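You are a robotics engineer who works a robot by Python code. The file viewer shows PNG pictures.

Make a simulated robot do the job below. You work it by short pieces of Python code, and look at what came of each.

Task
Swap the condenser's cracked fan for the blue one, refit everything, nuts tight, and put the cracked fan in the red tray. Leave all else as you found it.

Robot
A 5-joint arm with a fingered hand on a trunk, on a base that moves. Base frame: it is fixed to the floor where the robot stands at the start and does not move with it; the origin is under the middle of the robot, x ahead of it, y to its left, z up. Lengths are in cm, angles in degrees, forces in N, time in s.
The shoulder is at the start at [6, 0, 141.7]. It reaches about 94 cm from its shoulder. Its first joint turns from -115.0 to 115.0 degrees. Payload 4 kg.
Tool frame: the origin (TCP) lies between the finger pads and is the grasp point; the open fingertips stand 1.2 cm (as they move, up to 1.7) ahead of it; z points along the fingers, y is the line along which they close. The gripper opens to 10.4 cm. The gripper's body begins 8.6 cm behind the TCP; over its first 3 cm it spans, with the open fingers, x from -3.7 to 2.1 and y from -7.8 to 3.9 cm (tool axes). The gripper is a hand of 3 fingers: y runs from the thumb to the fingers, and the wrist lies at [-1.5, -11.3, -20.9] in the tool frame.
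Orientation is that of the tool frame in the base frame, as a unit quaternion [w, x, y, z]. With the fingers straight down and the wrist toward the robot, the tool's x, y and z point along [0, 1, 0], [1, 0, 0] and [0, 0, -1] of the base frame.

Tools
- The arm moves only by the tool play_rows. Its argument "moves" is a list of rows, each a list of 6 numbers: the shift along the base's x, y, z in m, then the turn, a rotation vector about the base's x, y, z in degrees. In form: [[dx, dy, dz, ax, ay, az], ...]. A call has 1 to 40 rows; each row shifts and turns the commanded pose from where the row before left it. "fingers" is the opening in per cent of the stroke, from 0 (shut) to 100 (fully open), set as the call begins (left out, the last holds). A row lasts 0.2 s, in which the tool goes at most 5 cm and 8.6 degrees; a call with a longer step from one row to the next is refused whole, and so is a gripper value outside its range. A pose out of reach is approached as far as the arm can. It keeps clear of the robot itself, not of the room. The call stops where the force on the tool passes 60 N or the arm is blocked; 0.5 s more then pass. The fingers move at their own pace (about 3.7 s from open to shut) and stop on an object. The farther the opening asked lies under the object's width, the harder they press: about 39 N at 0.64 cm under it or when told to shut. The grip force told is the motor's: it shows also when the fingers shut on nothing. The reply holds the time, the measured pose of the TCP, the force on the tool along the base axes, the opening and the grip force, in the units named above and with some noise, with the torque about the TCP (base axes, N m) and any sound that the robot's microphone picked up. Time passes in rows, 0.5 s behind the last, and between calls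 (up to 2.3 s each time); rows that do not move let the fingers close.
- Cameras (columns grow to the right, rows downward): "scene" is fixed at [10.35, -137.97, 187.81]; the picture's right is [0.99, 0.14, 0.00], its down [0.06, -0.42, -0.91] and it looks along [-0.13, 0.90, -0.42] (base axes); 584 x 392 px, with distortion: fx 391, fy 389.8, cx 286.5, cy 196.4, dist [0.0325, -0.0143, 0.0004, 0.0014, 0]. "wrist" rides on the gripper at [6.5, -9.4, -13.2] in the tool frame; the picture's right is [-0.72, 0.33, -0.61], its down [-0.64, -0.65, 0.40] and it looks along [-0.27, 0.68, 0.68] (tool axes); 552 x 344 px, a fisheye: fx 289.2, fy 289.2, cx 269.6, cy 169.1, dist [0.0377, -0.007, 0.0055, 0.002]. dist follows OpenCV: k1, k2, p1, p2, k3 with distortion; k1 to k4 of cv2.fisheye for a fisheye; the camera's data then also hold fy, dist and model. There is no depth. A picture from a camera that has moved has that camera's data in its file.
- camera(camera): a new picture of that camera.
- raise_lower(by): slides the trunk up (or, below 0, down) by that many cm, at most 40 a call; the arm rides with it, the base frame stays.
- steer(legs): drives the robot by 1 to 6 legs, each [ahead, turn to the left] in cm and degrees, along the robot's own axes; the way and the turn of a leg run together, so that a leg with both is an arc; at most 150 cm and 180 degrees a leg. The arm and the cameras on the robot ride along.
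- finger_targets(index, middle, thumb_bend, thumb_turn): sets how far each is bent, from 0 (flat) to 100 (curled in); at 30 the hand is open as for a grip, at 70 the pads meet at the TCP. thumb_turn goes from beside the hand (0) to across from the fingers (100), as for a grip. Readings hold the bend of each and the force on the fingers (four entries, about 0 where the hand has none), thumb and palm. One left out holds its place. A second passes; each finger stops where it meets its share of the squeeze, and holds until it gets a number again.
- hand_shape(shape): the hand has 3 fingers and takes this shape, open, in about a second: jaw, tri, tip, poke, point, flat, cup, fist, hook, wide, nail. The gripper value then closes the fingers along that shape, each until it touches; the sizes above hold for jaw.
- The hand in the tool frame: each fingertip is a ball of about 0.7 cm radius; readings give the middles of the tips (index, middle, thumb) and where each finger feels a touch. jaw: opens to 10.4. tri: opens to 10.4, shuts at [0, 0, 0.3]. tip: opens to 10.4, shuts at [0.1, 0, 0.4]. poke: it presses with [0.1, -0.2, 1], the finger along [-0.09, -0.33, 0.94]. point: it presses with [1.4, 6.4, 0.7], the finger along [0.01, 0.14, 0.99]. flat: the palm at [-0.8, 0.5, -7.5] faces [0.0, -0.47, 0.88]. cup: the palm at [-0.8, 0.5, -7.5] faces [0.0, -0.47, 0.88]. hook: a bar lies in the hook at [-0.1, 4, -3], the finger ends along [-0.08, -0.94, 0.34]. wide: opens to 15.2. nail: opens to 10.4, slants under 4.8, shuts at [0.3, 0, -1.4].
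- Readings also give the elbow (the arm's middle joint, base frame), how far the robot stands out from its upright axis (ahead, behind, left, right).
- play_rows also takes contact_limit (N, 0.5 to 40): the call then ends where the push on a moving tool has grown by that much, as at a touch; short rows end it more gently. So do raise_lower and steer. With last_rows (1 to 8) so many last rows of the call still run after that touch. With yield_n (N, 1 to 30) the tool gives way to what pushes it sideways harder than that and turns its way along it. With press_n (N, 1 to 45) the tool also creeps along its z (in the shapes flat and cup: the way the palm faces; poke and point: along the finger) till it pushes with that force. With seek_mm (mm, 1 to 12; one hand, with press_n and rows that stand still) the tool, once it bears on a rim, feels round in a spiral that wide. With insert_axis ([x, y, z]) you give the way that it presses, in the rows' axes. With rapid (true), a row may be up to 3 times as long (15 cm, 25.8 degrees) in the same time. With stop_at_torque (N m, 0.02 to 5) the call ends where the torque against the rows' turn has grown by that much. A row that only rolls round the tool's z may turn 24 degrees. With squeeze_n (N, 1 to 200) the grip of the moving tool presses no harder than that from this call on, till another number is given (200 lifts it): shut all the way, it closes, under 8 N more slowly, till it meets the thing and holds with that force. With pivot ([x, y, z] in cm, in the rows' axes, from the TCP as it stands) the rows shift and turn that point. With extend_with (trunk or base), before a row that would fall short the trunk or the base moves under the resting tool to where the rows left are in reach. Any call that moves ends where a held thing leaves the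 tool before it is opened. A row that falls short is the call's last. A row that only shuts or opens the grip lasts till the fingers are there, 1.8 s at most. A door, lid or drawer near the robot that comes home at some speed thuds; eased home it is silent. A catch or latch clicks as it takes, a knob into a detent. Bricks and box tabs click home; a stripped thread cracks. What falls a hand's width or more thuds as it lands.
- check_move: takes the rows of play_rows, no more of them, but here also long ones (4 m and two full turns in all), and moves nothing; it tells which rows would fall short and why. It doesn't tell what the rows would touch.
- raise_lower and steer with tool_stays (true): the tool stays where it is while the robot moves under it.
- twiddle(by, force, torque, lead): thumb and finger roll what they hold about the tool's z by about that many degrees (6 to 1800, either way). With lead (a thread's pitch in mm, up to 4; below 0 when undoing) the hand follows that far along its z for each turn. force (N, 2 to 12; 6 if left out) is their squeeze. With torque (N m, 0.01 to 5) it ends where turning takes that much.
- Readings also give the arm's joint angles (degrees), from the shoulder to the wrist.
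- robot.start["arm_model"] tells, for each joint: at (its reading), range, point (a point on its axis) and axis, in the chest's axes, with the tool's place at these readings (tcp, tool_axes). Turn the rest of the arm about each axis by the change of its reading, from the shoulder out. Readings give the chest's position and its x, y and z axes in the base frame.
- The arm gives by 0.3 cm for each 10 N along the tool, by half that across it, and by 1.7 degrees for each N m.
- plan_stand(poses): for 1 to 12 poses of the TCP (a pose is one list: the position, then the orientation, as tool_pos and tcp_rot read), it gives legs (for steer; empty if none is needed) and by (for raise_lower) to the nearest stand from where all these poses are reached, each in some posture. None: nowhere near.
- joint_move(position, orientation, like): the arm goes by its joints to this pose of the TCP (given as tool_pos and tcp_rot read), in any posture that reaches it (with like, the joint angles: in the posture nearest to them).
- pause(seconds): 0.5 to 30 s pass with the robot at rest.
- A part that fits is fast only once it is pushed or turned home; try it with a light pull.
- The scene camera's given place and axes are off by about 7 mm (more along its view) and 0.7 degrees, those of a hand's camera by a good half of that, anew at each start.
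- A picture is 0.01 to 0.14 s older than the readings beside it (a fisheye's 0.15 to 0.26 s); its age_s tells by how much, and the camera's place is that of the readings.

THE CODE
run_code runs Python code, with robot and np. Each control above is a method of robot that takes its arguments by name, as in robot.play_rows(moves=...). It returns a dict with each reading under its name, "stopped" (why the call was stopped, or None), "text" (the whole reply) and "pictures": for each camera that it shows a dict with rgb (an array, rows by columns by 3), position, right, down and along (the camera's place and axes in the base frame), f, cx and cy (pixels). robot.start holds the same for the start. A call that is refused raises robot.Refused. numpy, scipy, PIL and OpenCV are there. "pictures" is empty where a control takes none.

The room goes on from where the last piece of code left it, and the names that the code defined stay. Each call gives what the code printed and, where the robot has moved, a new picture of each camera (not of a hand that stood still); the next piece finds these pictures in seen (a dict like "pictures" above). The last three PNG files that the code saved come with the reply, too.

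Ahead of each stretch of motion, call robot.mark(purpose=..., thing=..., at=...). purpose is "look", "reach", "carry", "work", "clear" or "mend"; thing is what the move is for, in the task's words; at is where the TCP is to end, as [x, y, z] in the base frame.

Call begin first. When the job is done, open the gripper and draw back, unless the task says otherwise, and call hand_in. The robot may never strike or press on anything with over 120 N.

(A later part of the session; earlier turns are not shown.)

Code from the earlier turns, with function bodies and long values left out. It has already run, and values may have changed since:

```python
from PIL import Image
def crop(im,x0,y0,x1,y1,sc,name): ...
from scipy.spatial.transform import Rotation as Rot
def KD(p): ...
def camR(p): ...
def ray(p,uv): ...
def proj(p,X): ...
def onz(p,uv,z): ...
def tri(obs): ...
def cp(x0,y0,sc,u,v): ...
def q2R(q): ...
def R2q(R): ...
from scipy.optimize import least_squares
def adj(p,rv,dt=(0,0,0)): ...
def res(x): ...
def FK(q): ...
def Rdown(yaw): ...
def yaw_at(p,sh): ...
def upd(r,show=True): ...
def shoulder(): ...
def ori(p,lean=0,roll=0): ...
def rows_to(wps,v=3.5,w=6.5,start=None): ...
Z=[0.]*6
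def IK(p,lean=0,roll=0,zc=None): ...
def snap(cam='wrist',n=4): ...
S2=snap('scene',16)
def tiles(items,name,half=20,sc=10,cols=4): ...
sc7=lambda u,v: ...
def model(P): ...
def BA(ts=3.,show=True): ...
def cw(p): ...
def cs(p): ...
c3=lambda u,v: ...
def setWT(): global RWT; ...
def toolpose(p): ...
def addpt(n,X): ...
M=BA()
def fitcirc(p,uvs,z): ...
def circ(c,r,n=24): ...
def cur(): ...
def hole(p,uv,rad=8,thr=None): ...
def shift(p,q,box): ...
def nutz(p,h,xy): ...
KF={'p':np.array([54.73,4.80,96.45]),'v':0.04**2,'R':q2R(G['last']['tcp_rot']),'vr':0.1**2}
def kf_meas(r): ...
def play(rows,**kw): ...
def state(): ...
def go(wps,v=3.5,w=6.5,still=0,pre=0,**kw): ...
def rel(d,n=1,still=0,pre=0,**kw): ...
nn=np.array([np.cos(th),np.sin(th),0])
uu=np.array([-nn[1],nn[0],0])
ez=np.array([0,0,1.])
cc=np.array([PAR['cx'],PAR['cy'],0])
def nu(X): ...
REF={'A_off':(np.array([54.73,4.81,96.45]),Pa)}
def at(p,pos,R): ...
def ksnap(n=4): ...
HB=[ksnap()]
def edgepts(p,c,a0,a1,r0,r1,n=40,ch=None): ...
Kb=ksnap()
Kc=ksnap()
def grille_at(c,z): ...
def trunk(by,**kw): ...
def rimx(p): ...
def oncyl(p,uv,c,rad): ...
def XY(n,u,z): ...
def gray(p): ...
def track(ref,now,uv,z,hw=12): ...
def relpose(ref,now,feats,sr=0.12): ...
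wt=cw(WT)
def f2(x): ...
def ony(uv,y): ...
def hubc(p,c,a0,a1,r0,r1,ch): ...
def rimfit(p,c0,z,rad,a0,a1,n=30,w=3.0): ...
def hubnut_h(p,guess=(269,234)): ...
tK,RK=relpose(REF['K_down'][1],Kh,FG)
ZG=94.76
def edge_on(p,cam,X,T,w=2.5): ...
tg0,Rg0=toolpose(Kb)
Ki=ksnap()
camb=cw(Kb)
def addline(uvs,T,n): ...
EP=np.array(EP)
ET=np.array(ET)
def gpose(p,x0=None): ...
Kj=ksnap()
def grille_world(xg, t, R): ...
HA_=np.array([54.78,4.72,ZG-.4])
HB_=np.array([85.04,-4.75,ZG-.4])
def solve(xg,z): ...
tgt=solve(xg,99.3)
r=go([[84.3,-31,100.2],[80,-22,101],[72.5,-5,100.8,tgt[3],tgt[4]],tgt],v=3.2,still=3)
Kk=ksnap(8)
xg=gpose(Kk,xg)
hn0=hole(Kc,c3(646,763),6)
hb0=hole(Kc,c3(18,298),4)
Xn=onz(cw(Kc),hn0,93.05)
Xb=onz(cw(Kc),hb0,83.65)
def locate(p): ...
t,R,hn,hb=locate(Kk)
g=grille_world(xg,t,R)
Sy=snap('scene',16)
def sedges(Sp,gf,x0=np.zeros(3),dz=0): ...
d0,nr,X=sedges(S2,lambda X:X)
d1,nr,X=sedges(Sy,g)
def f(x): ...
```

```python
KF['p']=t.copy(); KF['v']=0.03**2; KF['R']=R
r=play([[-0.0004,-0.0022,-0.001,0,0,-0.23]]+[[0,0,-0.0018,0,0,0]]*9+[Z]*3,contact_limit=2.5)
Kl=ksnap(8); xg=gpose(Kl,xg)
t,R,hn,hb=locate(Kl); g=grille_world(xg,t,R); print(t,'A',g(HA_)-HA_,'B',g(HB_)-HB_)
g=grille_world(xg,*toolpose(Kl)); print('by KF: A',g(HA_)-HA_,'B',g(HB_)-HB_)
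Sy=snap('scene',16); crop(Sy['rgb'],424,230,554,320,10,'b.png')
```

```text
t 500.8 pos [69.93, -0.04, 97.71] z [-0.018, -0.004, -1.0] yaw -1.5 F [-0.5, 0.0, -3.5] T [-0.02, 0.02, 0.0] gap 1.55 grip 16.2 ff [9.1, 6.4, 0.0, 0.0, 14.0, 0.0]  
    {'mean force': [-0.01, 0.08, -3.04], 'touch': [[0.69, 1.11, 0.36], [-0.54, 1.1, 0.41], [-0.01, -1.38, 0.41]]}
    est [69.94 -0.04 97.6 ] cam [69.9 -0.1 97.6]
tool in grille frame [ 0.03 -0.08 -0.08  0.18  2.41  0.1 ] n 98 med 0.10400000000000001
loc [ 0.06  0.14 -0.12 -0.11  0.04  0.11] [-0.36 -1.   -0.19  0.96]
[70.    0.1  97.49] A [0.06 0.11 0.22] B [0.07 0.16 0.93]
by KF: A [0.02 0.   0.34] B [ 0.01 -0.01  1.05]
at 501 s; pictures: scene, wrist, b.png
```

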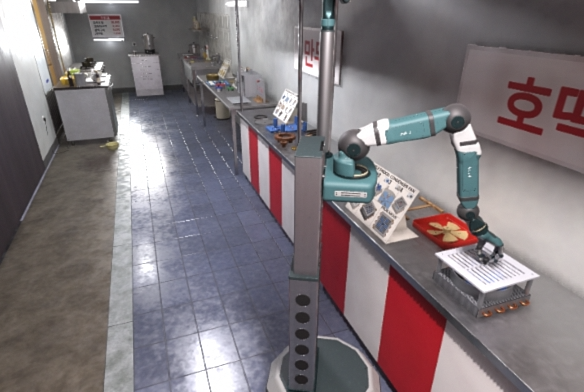

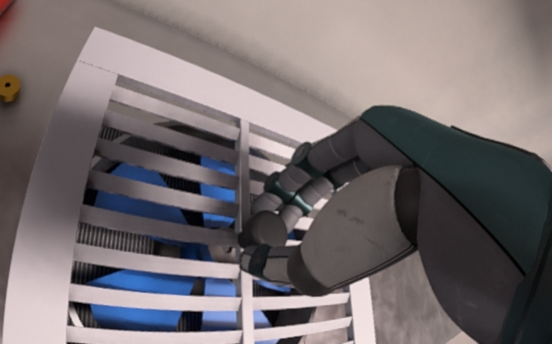

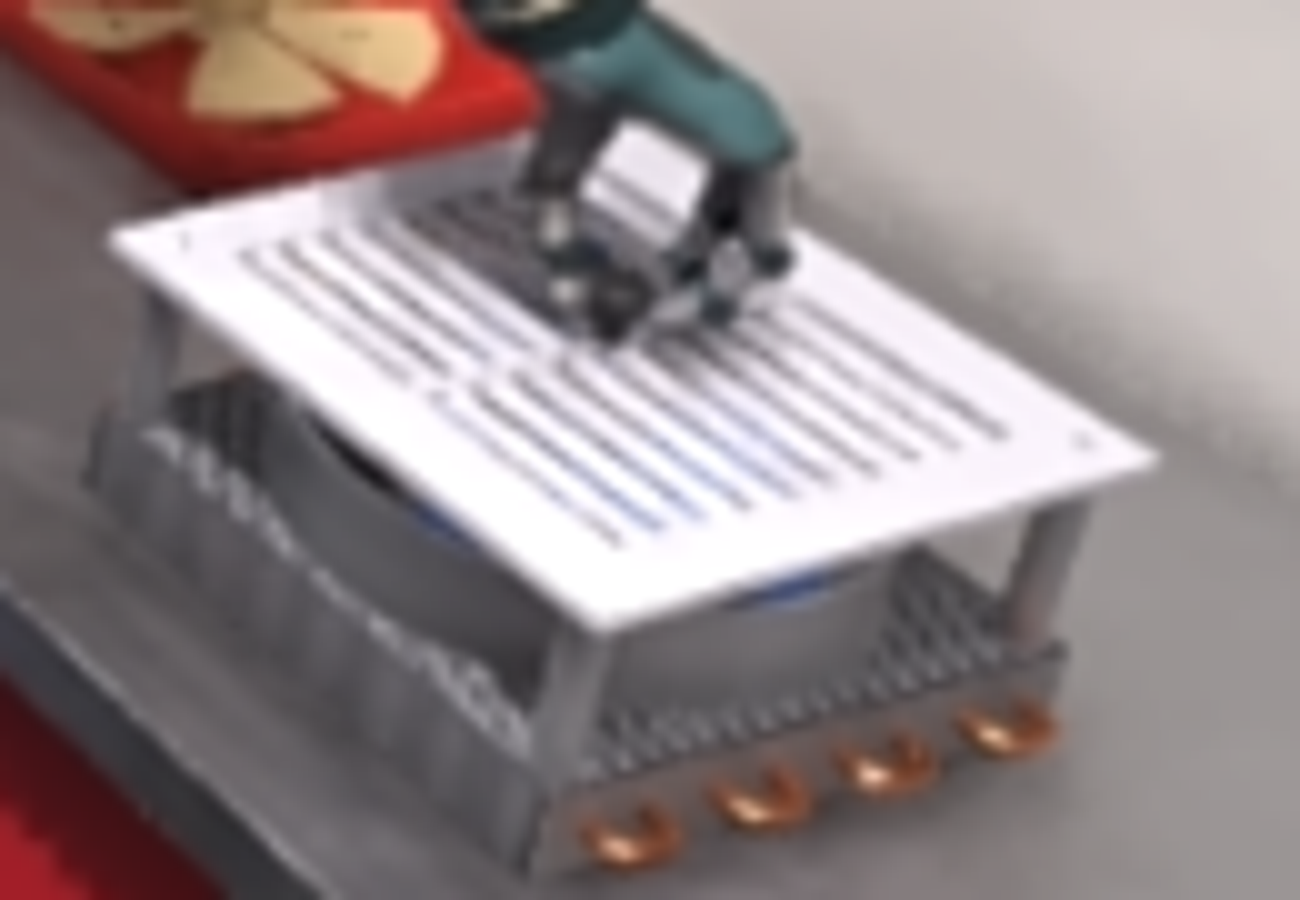

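```python
r=play([[0,0,-0.0015,0,0,0]]*6+[Z]*2,contact_limit=7)
Km=ksnap(8); xg=gpose(Km,[0,0,-.1,0,1,0]); g=grille_world(xg,*toolpose(Km)); print('by KF: A',g(HA_)-HA_,'B',g(HB_)-HB_)
Sy=snap('scene',16); d1,nr,X=sedges(Sy,lambda X:X); print(np.median((d1-d0).reshape(4,2,10),axis=2)); crop(Sy['rgb'],424,230,554,320,10,'b.png')
```

```text
t 502.6 pos [70.02, -0.16, 96.85] z [-0.02, -0.003, -1.0] yaw -1.5 F [-0.4, 0.7, -0.9] T [0.01, 0.01, 0.02] gap 1.55 grip 16.0 ff [9.3, 6.7, 0.0, 0.0, 15.3, 0.0]  
    {'mean force': [0.34, 0.23, -0.04], 'touch': [[0.76, 1.05, 0.35], [-0.6, 1.13, 0.35], [-0.05, -1.3, 0.4]]}
    est [69.95 -0.06 96.72] cam [69.93 -0.23 96.83]
tool in grille frame [ 0.03 -0.07 -0.11 -0.05  1.52  0.11] n 99 med 0.118
by KF: A [-0.01 -0.   -0.25] B [-0.02 -0.03 -0.06]
[[-0.15 -0.15]
 [ 0.05  0.28]
 [ 0.    0.  ]
 [ 0.1  -0.  ]]
at 503 s; pictures: scene, wrist, b.png
```

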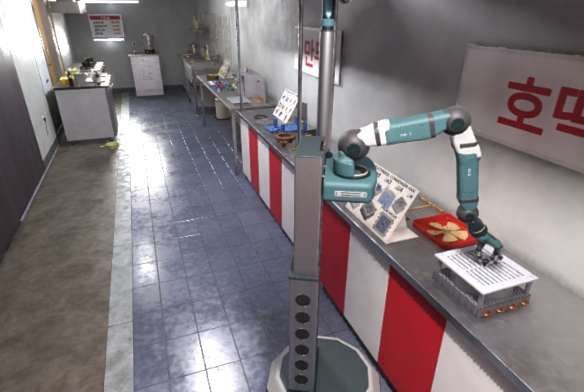

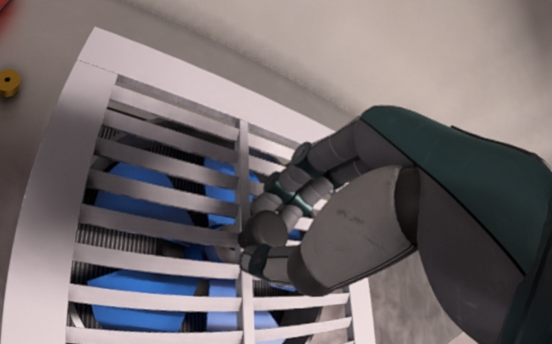

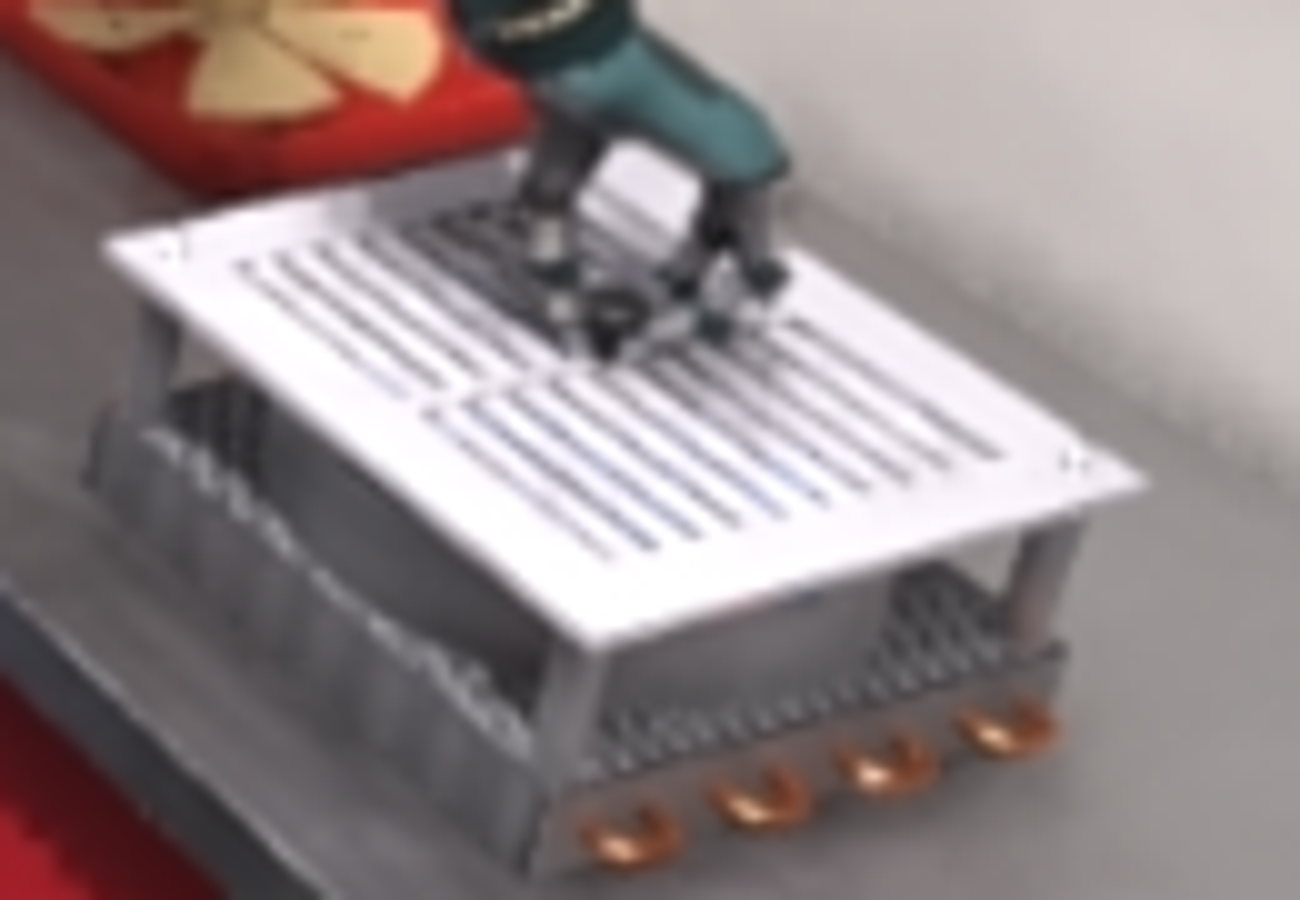

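```python
KF['p']=np.array([69.97,-0.08,96.84]); KF['v']=0.04**2
robot.mark(purpose='clear',thing='grille',at=[70,0,101.5])
r=play([Z,Z],fingers=40)
r=go([[69.97,-0.08,101.5]],v=3)
r=upd(robot.hand_shape(shape='tip')); kf_meas(r)
a=REF['B_down'][0]
robot.mark(purpose='reach',thing='far grille nut',at=list(map(float,a)))
r=go([[70.3,6,101.8],[72,22,97.5],[a[0],a[1],91],[a[0],a[1],85.6]],v=4.5,fingers=37,still=3)
def nutloc(key,h0):
    p=ksnap(); Xr=onz(cw(REF[key][1]),h0,83.65); h=hole(p,proj(cw(p),Xr)[0],8); Xn=onz(cw(p),h,83.65); print(h,Xr,Xn); return Xn-Xr
dn=nutloc('B_down',(269.29,234.26))
```

```text
t 504.0 pos [69.85, -0.08, 96.65] z [-0.017, -0.003, -1.0] yaw -1.5 F [-0.5, -0.2, 0.3] T [0.03, 0.03, -0.02] gap 3.89 grip 0.0 ff [0.1, 0.0, 0.1, 0.0, 0.0, 0.1]  
    {'mean force': [-0.01, -0.09, 0.41]}
t 504.8 pos [69.95, -0.07, 101.51] z [0.001, -0.001, -1.0] yaw -1.6 F [0.7, 0.8, -0.6] T [0.02, 0.03, 0.01] gap 3.89 grip 0.1 ff [0.1, 0.0, 0.0, 0.0, 0.0, 0.0]  
    est [ 69.95  -0.09 101.49] cam [ 69.84  -0.18 101.37]
t 505.7 pos [69.97, -0.07, 101.46] z [0.001, -0.001, -1.0] yaw -1.6 F [0.9, 0.5, -0.3] T [0.01, 0.01, -0.02] gap 9.12 grip 0.0 ff [0.0, 0.0, 0.0, 0.0, 0.0, 0.0]  
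    est [ 69.95  -0.09 101.47] cam [ 69.85  -0.17 101.33]
t 508.7 pos [72.43, 25.48, 85.52] z [0.005, 0.004, -1.0] yaw 22.6 F [-0.5, -0.1, -1.2] T [-0.03, 0.03, 0.03] gap 3.85 grip 0.0 ff [0.0, 0.1, 0.1, 0.0, 0.0, 0.0]  
    {'mean force': [0.1, -0.18, -0.22]}
    est [72.44 25.41 85.54] cam [72.41 25.31 85.43]
[250.98 240.67] [72.41 25.27 83.65] [72.55 25.29 83.65]
at 509 s; pictures: scene, wrist
```

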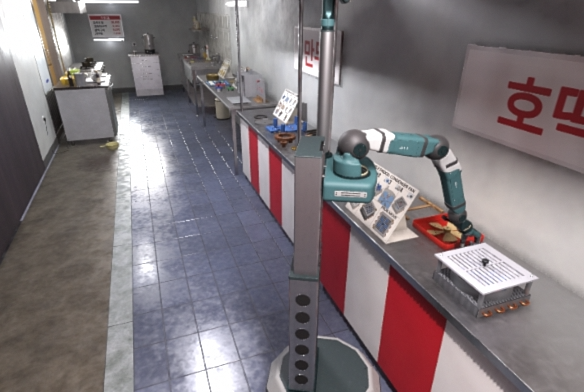

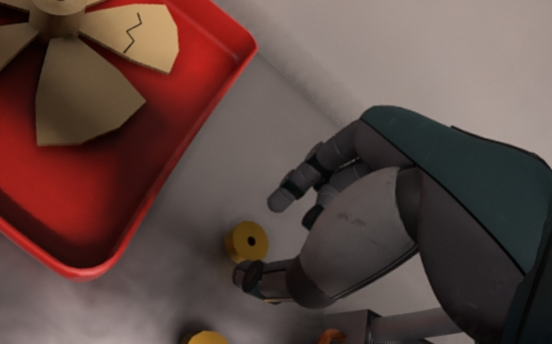

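```python
r=rel([0.04,0.01,-2.08],n=3,still=1)
r=play([Z,Z],fingers=0,squeeze_n=5); print(r['fingertips']); print(hole(ksnap(),(270,234),8))
if 1.9<r['finger_gap']<2.8:
    p=KF['p']; t=REF['B_off'][0]
    robot.mark(purpose='carry',thing='far grille nut',at=list(map(float,t)))
    r=go([[p[0],p[1],91],[74,23,98],[83,0,100.8],[t[0],t[1],99.3],[t[0],t[1],97.8]],v=3.5,still=3); print(r['fingertips'])
    Nb=ksnap(); h=hole(Nb,(270,234),8); print(h)
    Br=REF['B_off'][1]
    im=np.vstack([Br['rgb'][150:344,:400],Nb['rgb'][150:344,:400]]); Image.fromarray(im).resize((1200,1164),Image.BICUBIC).save('a.png')
```

```text
t 509.7 pos [72.32, 25.53, 83.66] z [0.005, 0.004, -1.0] yaw 22.6 F [0.5, 0.2, -0.3] T [0.04, 0.0, 0.03] gap 3.85 grip 0.1 ff [0.0, 0.0, 0.0, 0.0, 0.0, 0.1]  
    est [72.45 25.44 83.51] cam [72.5  25.4  83.51]
t 511.4 pos [72.32, 25.53, 83.67] z [0.005, 0.004, -1.0] yaw 22.6 F [-0.1, 0.4, -0.7] T [0.0, 0.0, 0.02] gap 2.08 grip 5.1 ff [5.0, 0.0, 0.0, 0.0, 4.9, 0.0]  
    {'mean force': [0.2, -0.13, 0.23], 'touch': [[0.02, 1.24, 0.36], None, [0.06, -1.33, 0.39]]}
[[0.05, 1.7, 0.41], [-0.9, -0.3, -5.42], [0.03, -1.82, 0.34]]
[270.12 235.26]
t 515.9 pos [85.12, -4.64, 97.83] z [-0.0, -0.003, -1.0] yaw -5.0 F [0.4, 0.2, -1.3] T [-0.01, 0.04, 0.0] gap 2.1 grip 5.3 ff [5.0, 0.0, 0.1, 0.0, 5.0, 0.1]  
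    {'mean force': [0.1, -0.16, -0.27], 'touch': [[0.01, 1.28, 0.3], None, [0.02, -1.28, 0.3]]}
    est [85.11 -4.66 97.81] cam [85.18 -4.68 97.78]
[[0.05, 1.7, 0.41], [-0.96, -0.2, -5.67], [0.07, -1.92, 0.3]]
[269.2  234.69]
at 516 s; pictures: scene, wrist, a.png
```

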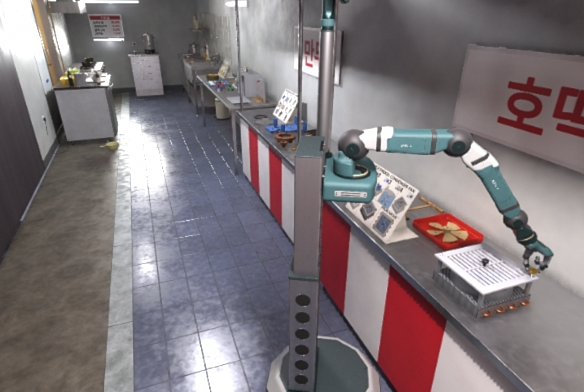

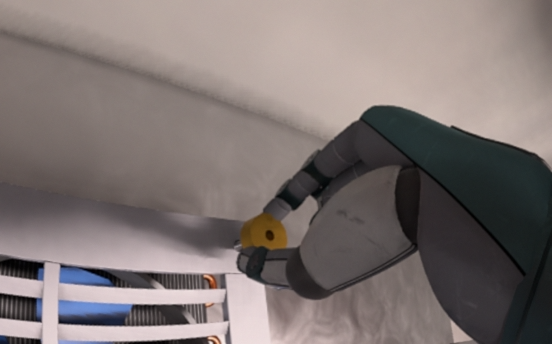

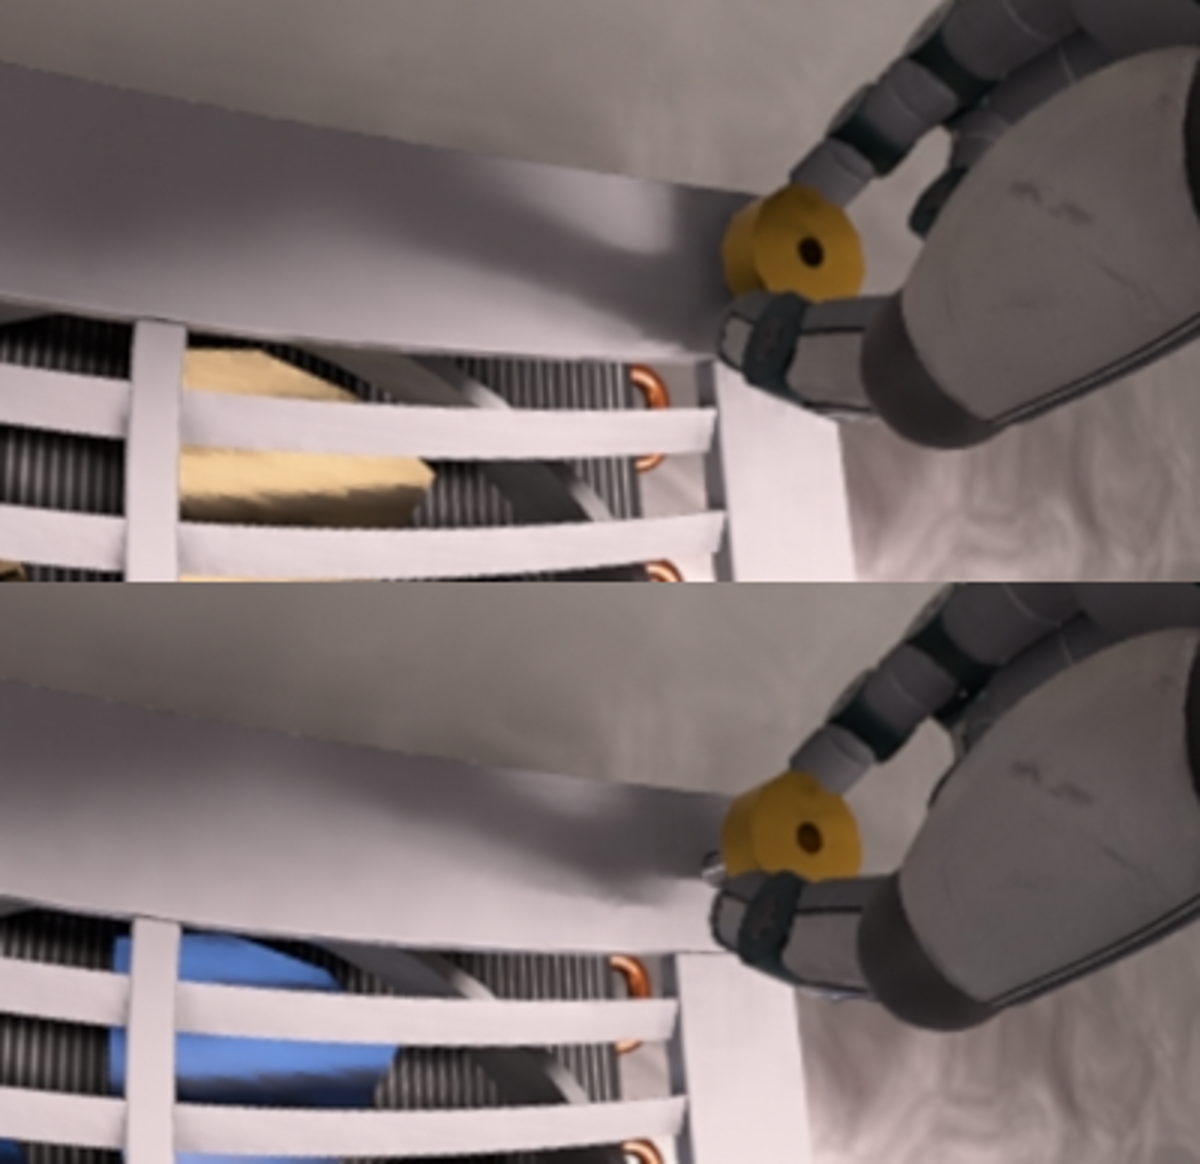

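```python
def emodel(ref,lines):
    cam=cw(ref);P=[];Tt=[]
    for a,b,T,n,z in lines:
        a,b=onz(cam,a,z),onz(cam,b,z); X=a+np.linspace(0,1,n)[:,None]*(b-a); TT=np.tile(T,(n,1)); e,nr,st=edge_on(ref,cam,X,TT,2.0)
        Y=np.array([onz(cam,q,z) for q in e]); k=st>4; m=np.cross(ez,T); d=Y@m; k&=np.abs(d-np.median(d[k]))<0.07; print(k.sum(),n,np.round(np.median((Y-cc)@m),2),end='; '); P.extend(Y[k]);Tt.extend(TT[k])
    return np.array(P),np.array(Tt)
def epose(p,EM):
    t0,R0_=toolpose(p); x=np.zeros(6); P,T=EM; cam=lambda x: cw(at(p,t0+x[:3],Rot.from_rotvec(np.radians(x[3:]))*R0_))
    for w in (3.5,2,1.2):
        e,nr,st=edge_on(p,cam(x),P,T,w); k=st>4
        o=least_squares(lambda x:np.r_[((proj(cam(x),P[k])-e[k])*nr[k]).sum(1)/0.3,x[3:]/0.15],x,loss='soft_l1'); x=o.x
    print('epose',x,k.sum(),(np.median(np.abs(o.fun))*.3).round(2)); return t0+x[:3],Rot.from_rotvec(np.radians(x[3:]))*R0_
q=lambda u,v: cp(0,150,3,u,v)
EMB=emodel(Br,[(q(20,67),q(720,190),uu,25,ZG),(q(220,328),q(620,361),uu,15,ZG),(q(186,340),q(179,510),nn,10,ZG),(q(838,440),q(854,565),nn,10,ZG),(q(716,380),q(730,565),nn,10,ZG),(q(220,393),q(690,409),uu,15,ZG),(q(220,522),q(690,513),uu,15,ZG)])
tN,RN=epose(Nb,EMB); t0,R0b=toolpose(Br)
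n0=onz(wt,(269.73,233.34),-0.15); n1=onz(wt,h,-0.15); print(n0,n1)
dB=(t0+R0b.apply(n0))-(tN+RN.apply(n1)); print(t0,tN,dB)
print(relpose(Br,Nb,[((216,278),84.5,6),((162,279),91.5,6),((197,316),91.5,6),((52,257),ZG,8)]))
```

```text
23 25 -12.91; 12 15 -9.26; 10 10 -0.37; 10 10 -12.93; 8 10 -9.96; 14 15 -8.35; 15 15 -6.36; epose [ 0.03 -0.1  -0.09 -0.    0.03 -0.05] 84 0.14
[-0.1  -0.03 -0.15] [-0.1  -0.13 -0.15]
[85.05 -4.69 96.4 ] [85.14 -4.76 97.72] [ 0.    0.06 -1.32]
n 3 corr [ 0.04 -0.09 -0.39  0.01  0.07 -0.25] sd [0.02 0.02 0.04 0.12 0.15 0.13] res [-1.2 -0.1  0.1  0.4  0.1 -0. ]
(array([85.15, -4.74, 97.42]), Rotation.from_matrix(array([[ 0.09,  1.  , -0.  ],
                            [ 1.  , -0.09, -0.  ],
                            [-0.  , -0.  , -1.  ]])))
at 516 s; pictures: none, as the robot has not moved
```

```python
KF['p']=tN.copy(); KF['v']=0.03**2
r=play([[0,0.0006,-0.003,0,0,0.05]]+[[0,0,-0.0014,0,0,0]]*8+[Z]*2,contact_limit=2.5)
Nc=ksnap(); h=hole(Nc,(269,234),8); print(h)
tN,RN=epose(Nc,EMB); print(tN,(tN+RN.apply(onz(wt,h,-0.15)))-(t0+R0b.apply(n0)))
tiles([(p,(255,235),[]) for p in (Br,Nc)],'a.png',half=50,sc=8)
```

```text
t 518.2 pos [85.03, -4.48, 96.63] z [-0.0, -0.003, -1.0] yaw -4.9 F [3.0, 1.2, -1.9] T [0.0, -0.01, -0.01] gap 1.97 grip 4.7 ff [6.5, 0.0, 0.0, 0.0, 4.0, 0.1] STOP stopped in row 9: the force on the tool changed by as much as was asked; the commanded pose now lies on the row's line, as far along as the tool got
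    {'touch': [[-0.04, 1.38, 0.35], None, [-0.02, -1.17, 0.31]], 'stopped in row 9': "the force on the tool changed by as much as was asked; the commanded pose now lies on the row's line, as far along as the tool got"}
    est [85.07 -4.5  96.6 ] cam [85.15 -4.53 96.53]
[270.11 233.99]
epose [ 0.07 -0.17 -0.12  0.07  0.07 -0.05] 91 0.12
[85.14 -4.66 96.48] [ 0.07 -0.01  0.08]
at 518 s; pictures: scene, wrist, a.png
```

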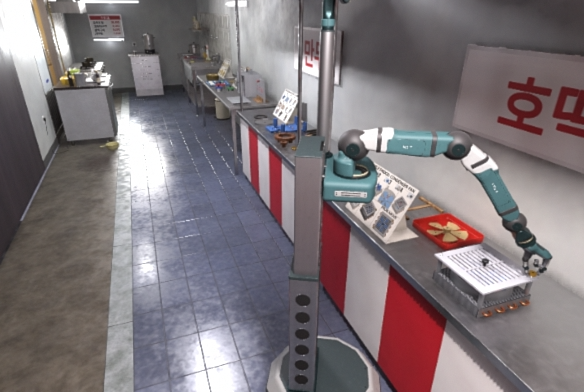

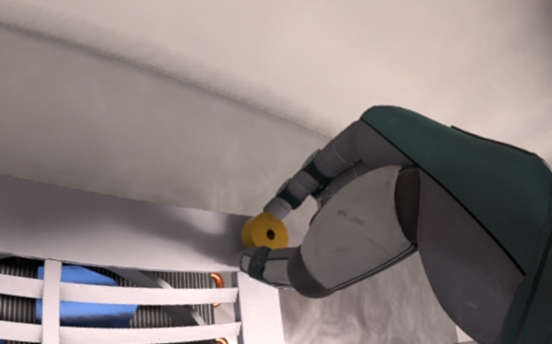

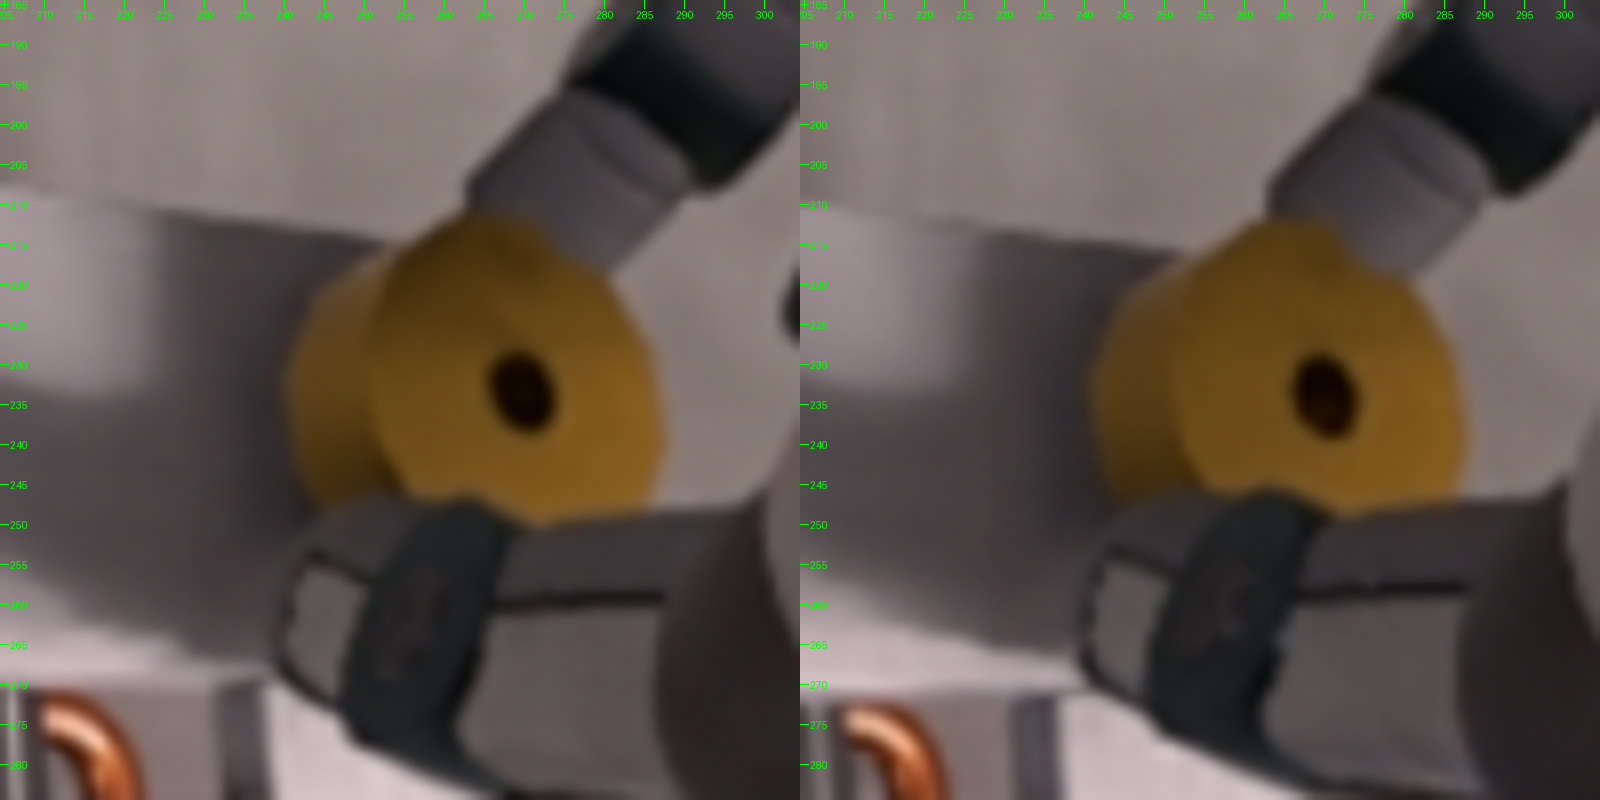

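```python
KF['p']=tN.copy(); KF['v']=0.03**2
robot.mark(purpose='work',thing='far grille nut',at=[85.1,-4.68,96.1])
r=upd(robot.twiddle(by=120,force=5)); print(r['fingertips'])
AXB=t0+R0b.apply(n0)
def nutstate(EM,AX,p=None):
    p=p or ksnap(); t,R=epose(p,EM); h=hole(p,(268,233),8); X=nutz(at(p,t,R),h,AX); print('  tool',t,'hole',h,'nut',X,'dz %.2f'%(X[2]-AX[2])); return p,t,X
for p in HB: nutstate(EMB,AXB,p)
Nd,t,X=nutstate(EMB,AXB)
tiles([(p,(255,235),[]) for p in (Nc,Nd)],'a.png',half=50,sc=8)
```

```text
t 527.1 pos [85.0, -4.56, 96.62] z [-0.0, -0.003, -1.0] yaw -5.0 F [0.2, 0.6, 0.0] T [-0.03, 0.03, -0.03] gap 2.6 grip 0.1 ff [0.0, 0.0, 0.0, 0.1, 0.0, 0.0]  
    {'fingers rolled': 118.0, 'strokes': 4}
[[0.63, 2.08, 0.54], [-0.9, -0.29, -4.78], [-0.73, -2.05, 0.3]]
epose [-0.02 -0.07  0.16 -0.16  0.15  0.03] 90 0.18
  tool [85.21 -4.99 96.39] hole [261.26 234.42] nut [85.02 -4.78 96.17] dz -0.38
epose [-0.03 -0.03 -0.06 -0.16  0.11  0.09] 90 0.15
  tool [85.2  -4.95 96.16] hole [265.04 232.93] nut [85.03 -4.76 96.26] dz -0.29
epose [-0.01 -0.05 -0.07  0.01  0.11 -0.06] 91 0.13
  tool [85.04 -4.73 96.31] hole [268.41 232.53] nut [85.03 -4.76 96.4 ] dz -0.15
epose [ 0.   -0.03 -0.07 -0.    0.1  -0.03] 91 0.15
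  tool [85.05 -4.71 96.32] hole [270.03 232.15] nut [85.04 -4.76 96.54] dz -0.01
epose [-0.01 -0.02  0.01 -0.04  0.08 -0.03] 91 0.13
  tool [85.04 -4.71 96.41] hole [270.02 233.17] nut [85.   -4.8  96.59] dz 0.04
epose [-0.02 -0.05  0.1   0.05  0.1  -0.09] 92 0.15
  tool [85.12 -4.71 96.58] hole [268.16 233.72] nut [85.04 -4.75 96.66] dz 0.11
at 527 s; pictures: scene, wrist, a.png
```

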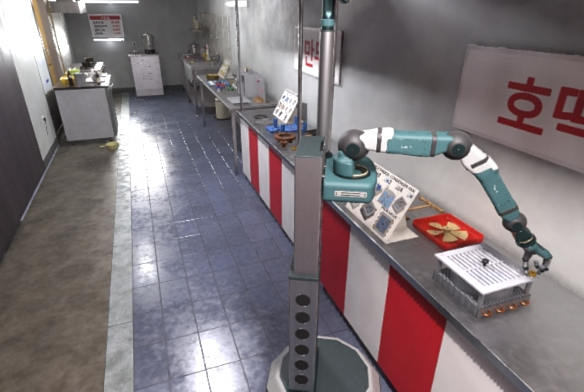

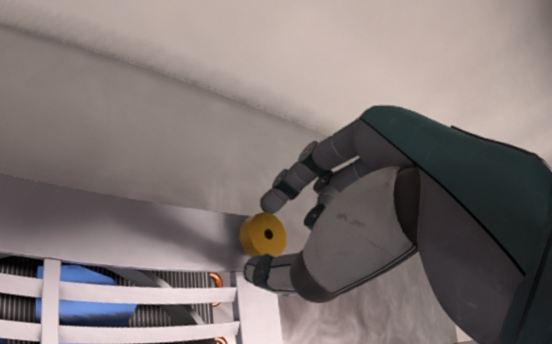

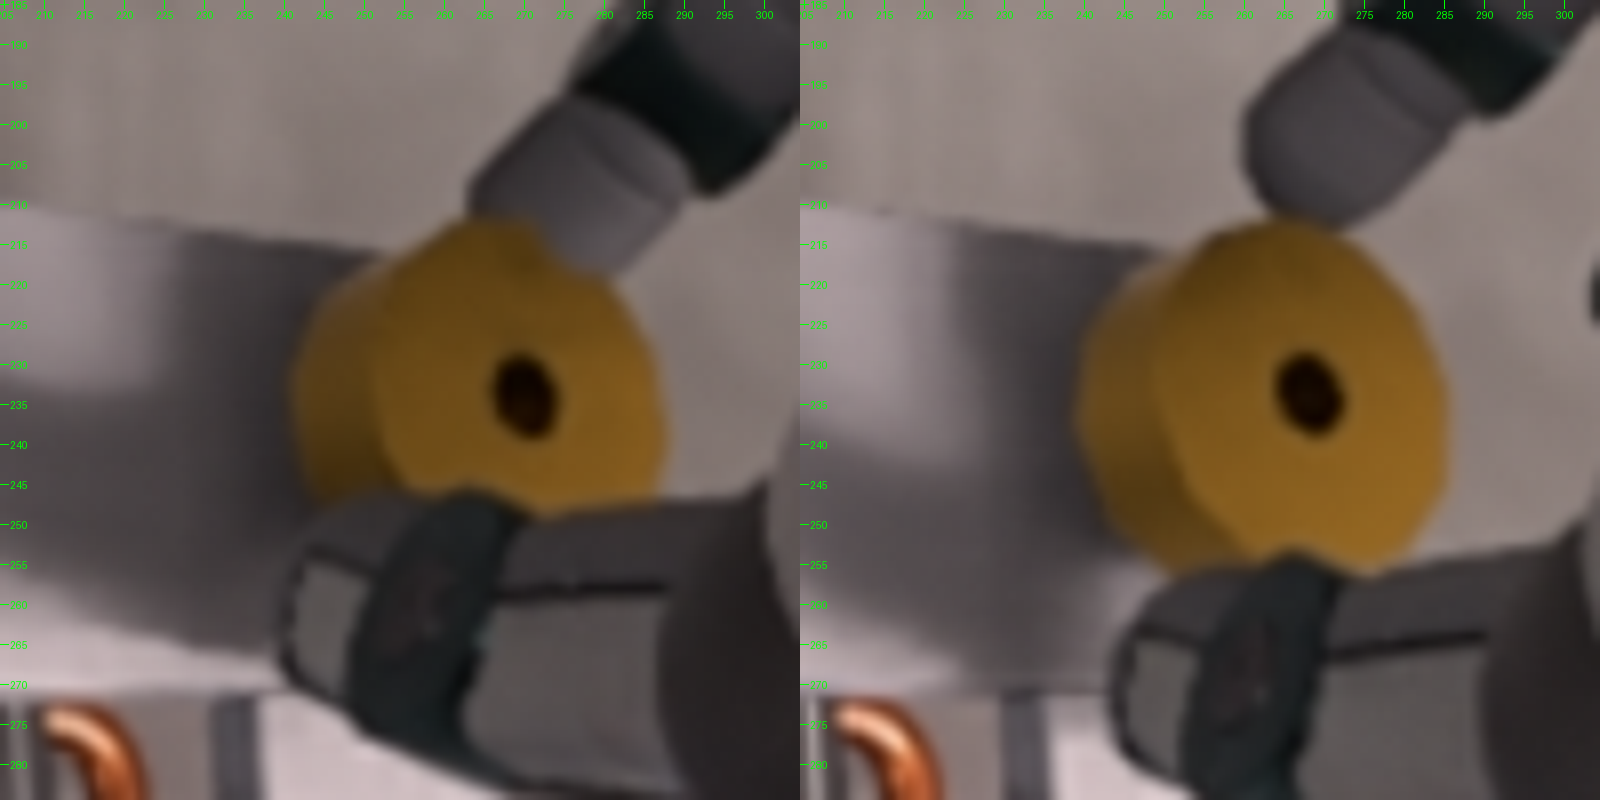

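```python
KF['p']=t.copy()
rel([-0.02,0,-0.25])
r=upd(robot.twiddle(by=340,force=6)); print(r['fingertips'])
Ne,t,X=nutstate(EMB,AXB)
tiles([(p,(255,235),[]) for p in (Nd,Ne)],'a.png',half=50,sc=8)
```

```text
t 527.8 pos [85.13, -4.59, 96.3] z [-0.0, -0.003, -1.0] yaw -5.0 F [-0.6, 0.0, -0.1] T [-0.02, 0.04, 0.0] gap 2.75 grip 0.1 ff [0.0, 0.0, 0.1, 0.0, 0.0, 0.0]  
    est [85.11 -4.7  96.33] cam [85.16 -4.69 96.46]
t 548.4 pos [85.09, -4.62, 96.32] z [-0.0, -0.003, -1.0] yaw -5.0 F [0.0, -0.1, 0.2] T [-0.02, 0.01, 0.0] gap 2.54 grip 0.1 ff [0.1, 0.0, 0.1, 0.1, 0.0, 0.0]  
    {'mean force': [1.91, -0.15, -0.07], 'fingers rolled': 340.0, 'strokes': 9}
[[0.44, 2.23, 0.49], [-0.93, -0.4, -4.92], [-0.46, -2.21, 0.39]]
epose [-0.01 -0.05 -0.03  0.05  0.05 -0.16] 92 0.11
  tool [85.09 -4.75 96.3 ] hole [269.46 232.54] nut [85.03 -4.76 96.53] dz -0.02
at 548 s; pictures: scene, wrist, a.png
```

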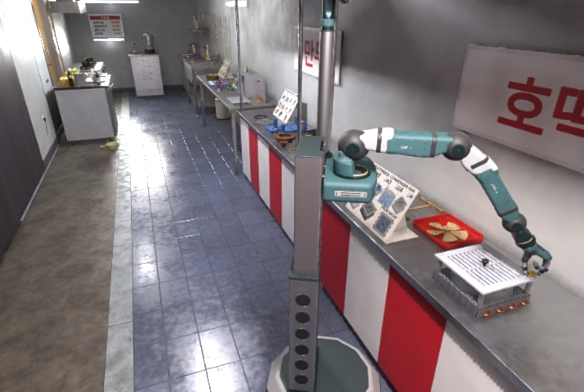

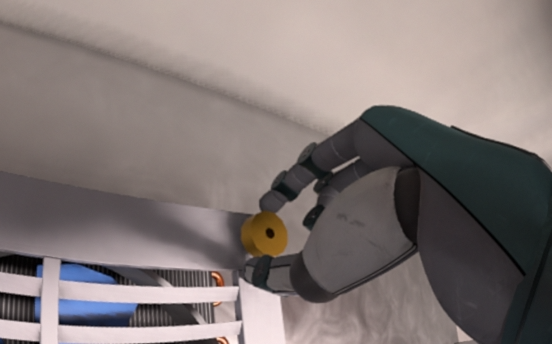

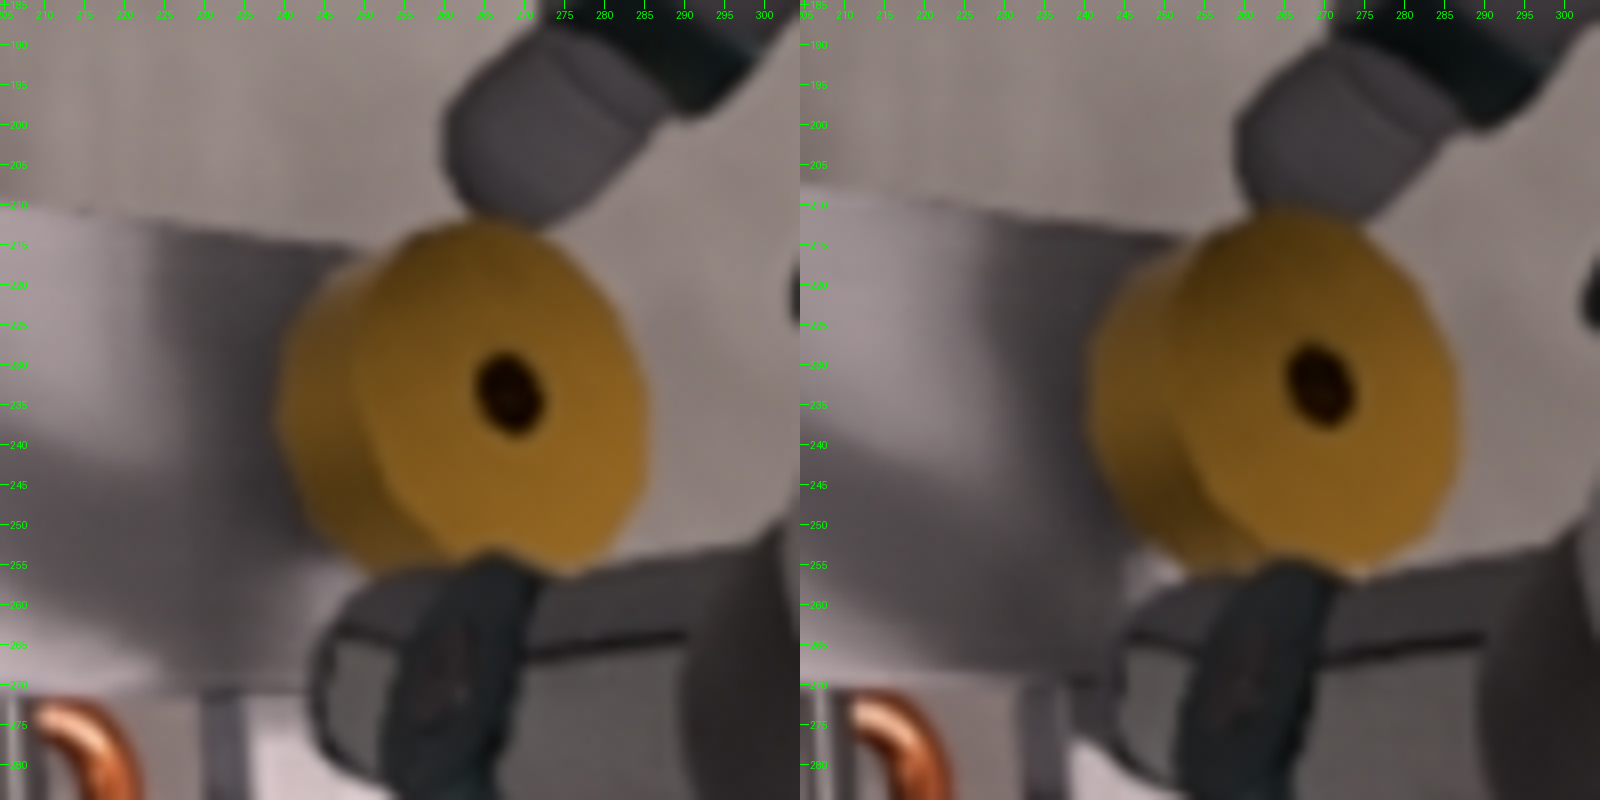

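```python
rel([0,0.02,-0.18])
r=upd(robot.twiddle(by=430,force=6)); Nf,t,X=nutstate(EMB,AXB)
for i in range(2):
    r=upd(robot.twiddle(by=420,force=12)); Ng,t,X=nutstate(EMB,AXB)
    if r['stopped']: break
tiles([(p,(255,235),[]) for p in (Ng,HB[0])],'a.png',half=50,sc=8)
```

```text
t 549.0 pos [85.06, -4.52, 96.21] z [-0.0, -0.003, -1.0] yaw -5.0 F [-0.4, -0.1, -0.5] T [0.0, -0.02, -0.02] gap 2.99 grip 0.0 ff [0.0, 0.1, 0.1, 0.1, 0.1, 0.0]  
    est [85.1  -4.66 96.16] cam [84.96 -4.67 96.28]
t 575.4 pos [85.06, -4.52, 96.22] z [-0.0, -0.003, -1.0] yaw -5.0 F [-0.4, -0.7, 0.2] T [0.01, 0.02, 0.03] gap 2.91 grip 0.1 ff [0.1, 0.0, 0.0, 0.0, 0.0, 0.1]  
    {'mean force': [0.26, 0.21, 0.11], 'fingers rolled': 427.0, 'strokes': 12}
epose [ 0.03 -0.07 -0.03  0.06  0.09 -0.13] 92 0.17
  tool [85.12 -4.73 96.13] hole [269.84 232.93] nut [85.04 -4.76 96.4 ] dz -0.15
t 597.9 pos [85.06, -4.53, 96.23] z [-0.0, -0.003, -1.0] yaw -5.0 F [0.2, -0.6, -0.3] T [0.0, -0.03, -0.01] gap 3.01 grip 0.1 ff [0.1, 0.1, 0.0, 0.0, 0.1, 0.1] STOP it turns too hard, or the strokes slip, at about 0.16 N m
    {'mean force': [-0.97, -0.09, 0.15], 'fingers rolled': 397.0, 'strokes': 10}
epose [ 0.03 -0.1  -0.03  0.09  0.08 -0.12] 92 0.12
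  tool [85.13 -4.76 96.13] hole [268.44 233.21] nut [85.03 -4.76 96.3 ] dz -0.25
at 598 s; pictures: scene, wrist, a.png
```

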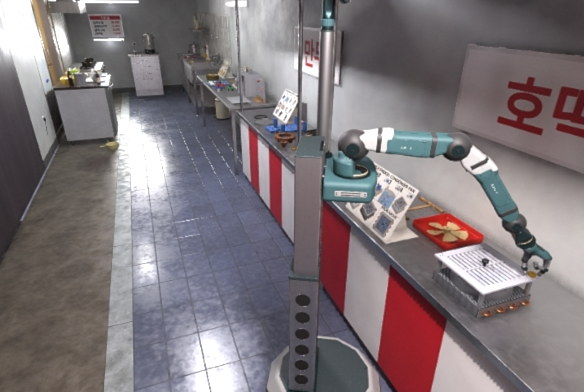

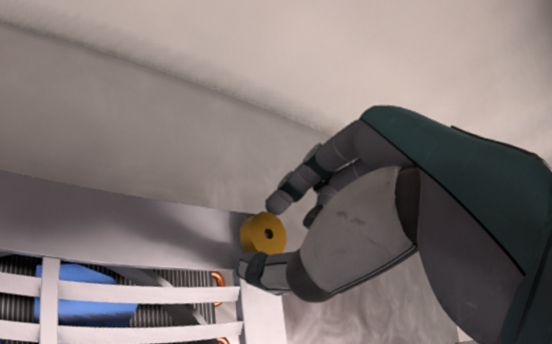

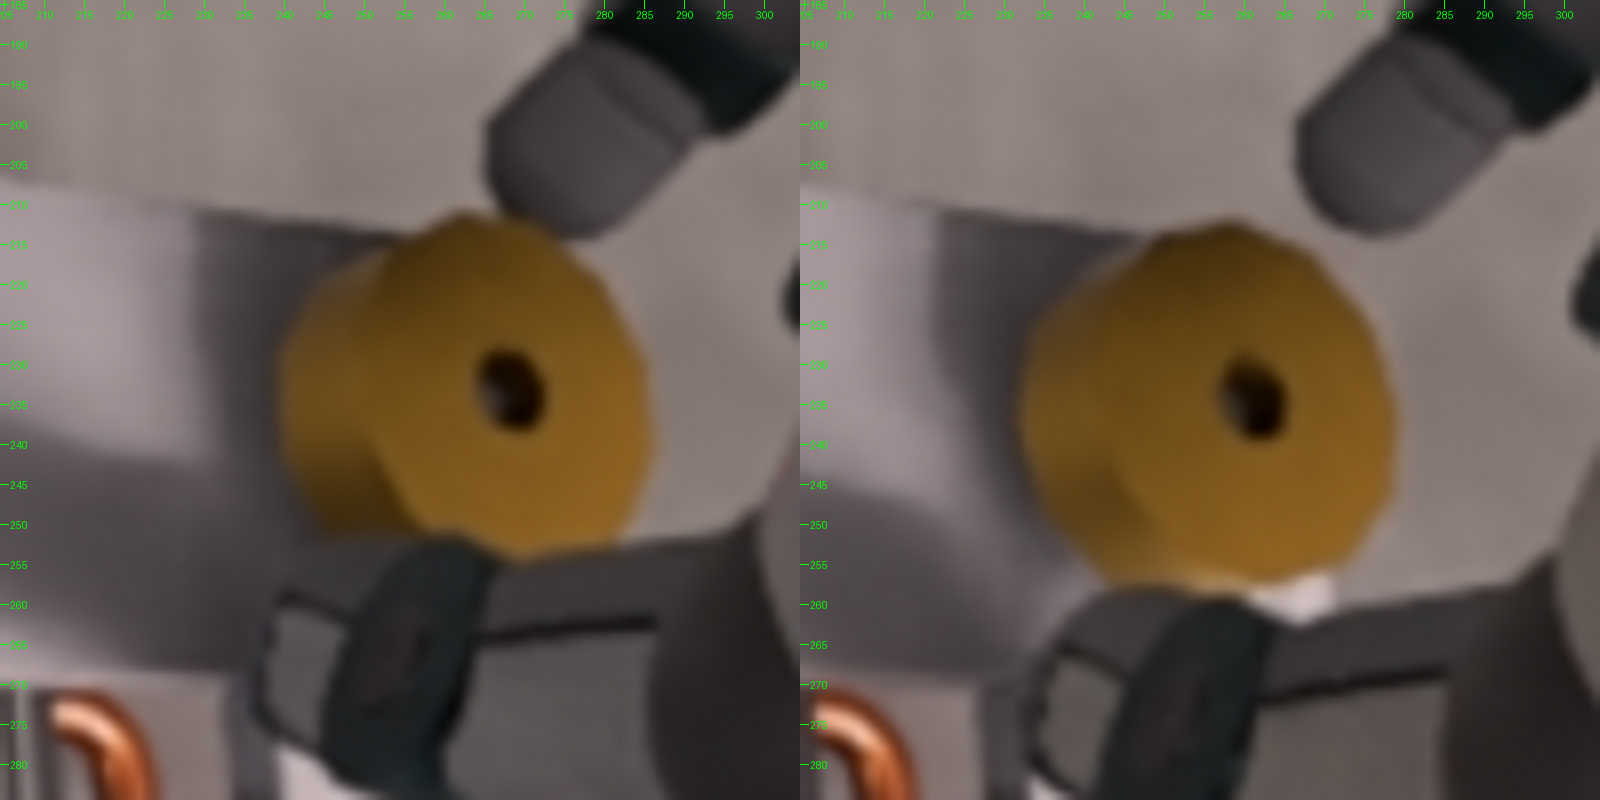

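```python
r=upd(robot.twiddle(by=120,force=12)); Nh,t,X=nutstate(EMB,AXB)
tiles([(p,(262,233),[]) for p in (Ng,Nh,HB[0])],'a.png',half=35,sc=8)
```

```text
t 604.8 pos [85.05, -4.55, 96.22] z [-0.0, -0.003, -1.0] yaw -5.0 F [-0.3, -0.4, 0.6] T [-0.01, -0.01, 0.02] gap 3.29 grip 0.1 ff [0.1, 0.0, 0.1, 0.0, 0.1, 0.0] STOP it turns too hard, or the strokes slip, at about 0.13 N m
    {'mean force': [0.01, 0.55, -0.01], 'fingers rolled': 76.0, 'strokes': 2}
epose [ 0.02 -0.09 -0.04  0.11  0.18 -0.11] 92 0.14
  tool [85.12 -4.75 96.12] hole [268.69 233.11] nut [85.04 -4.76 96.3 ] dz -0.25
at 605 s; pictures: scene, wrist, a.png
```

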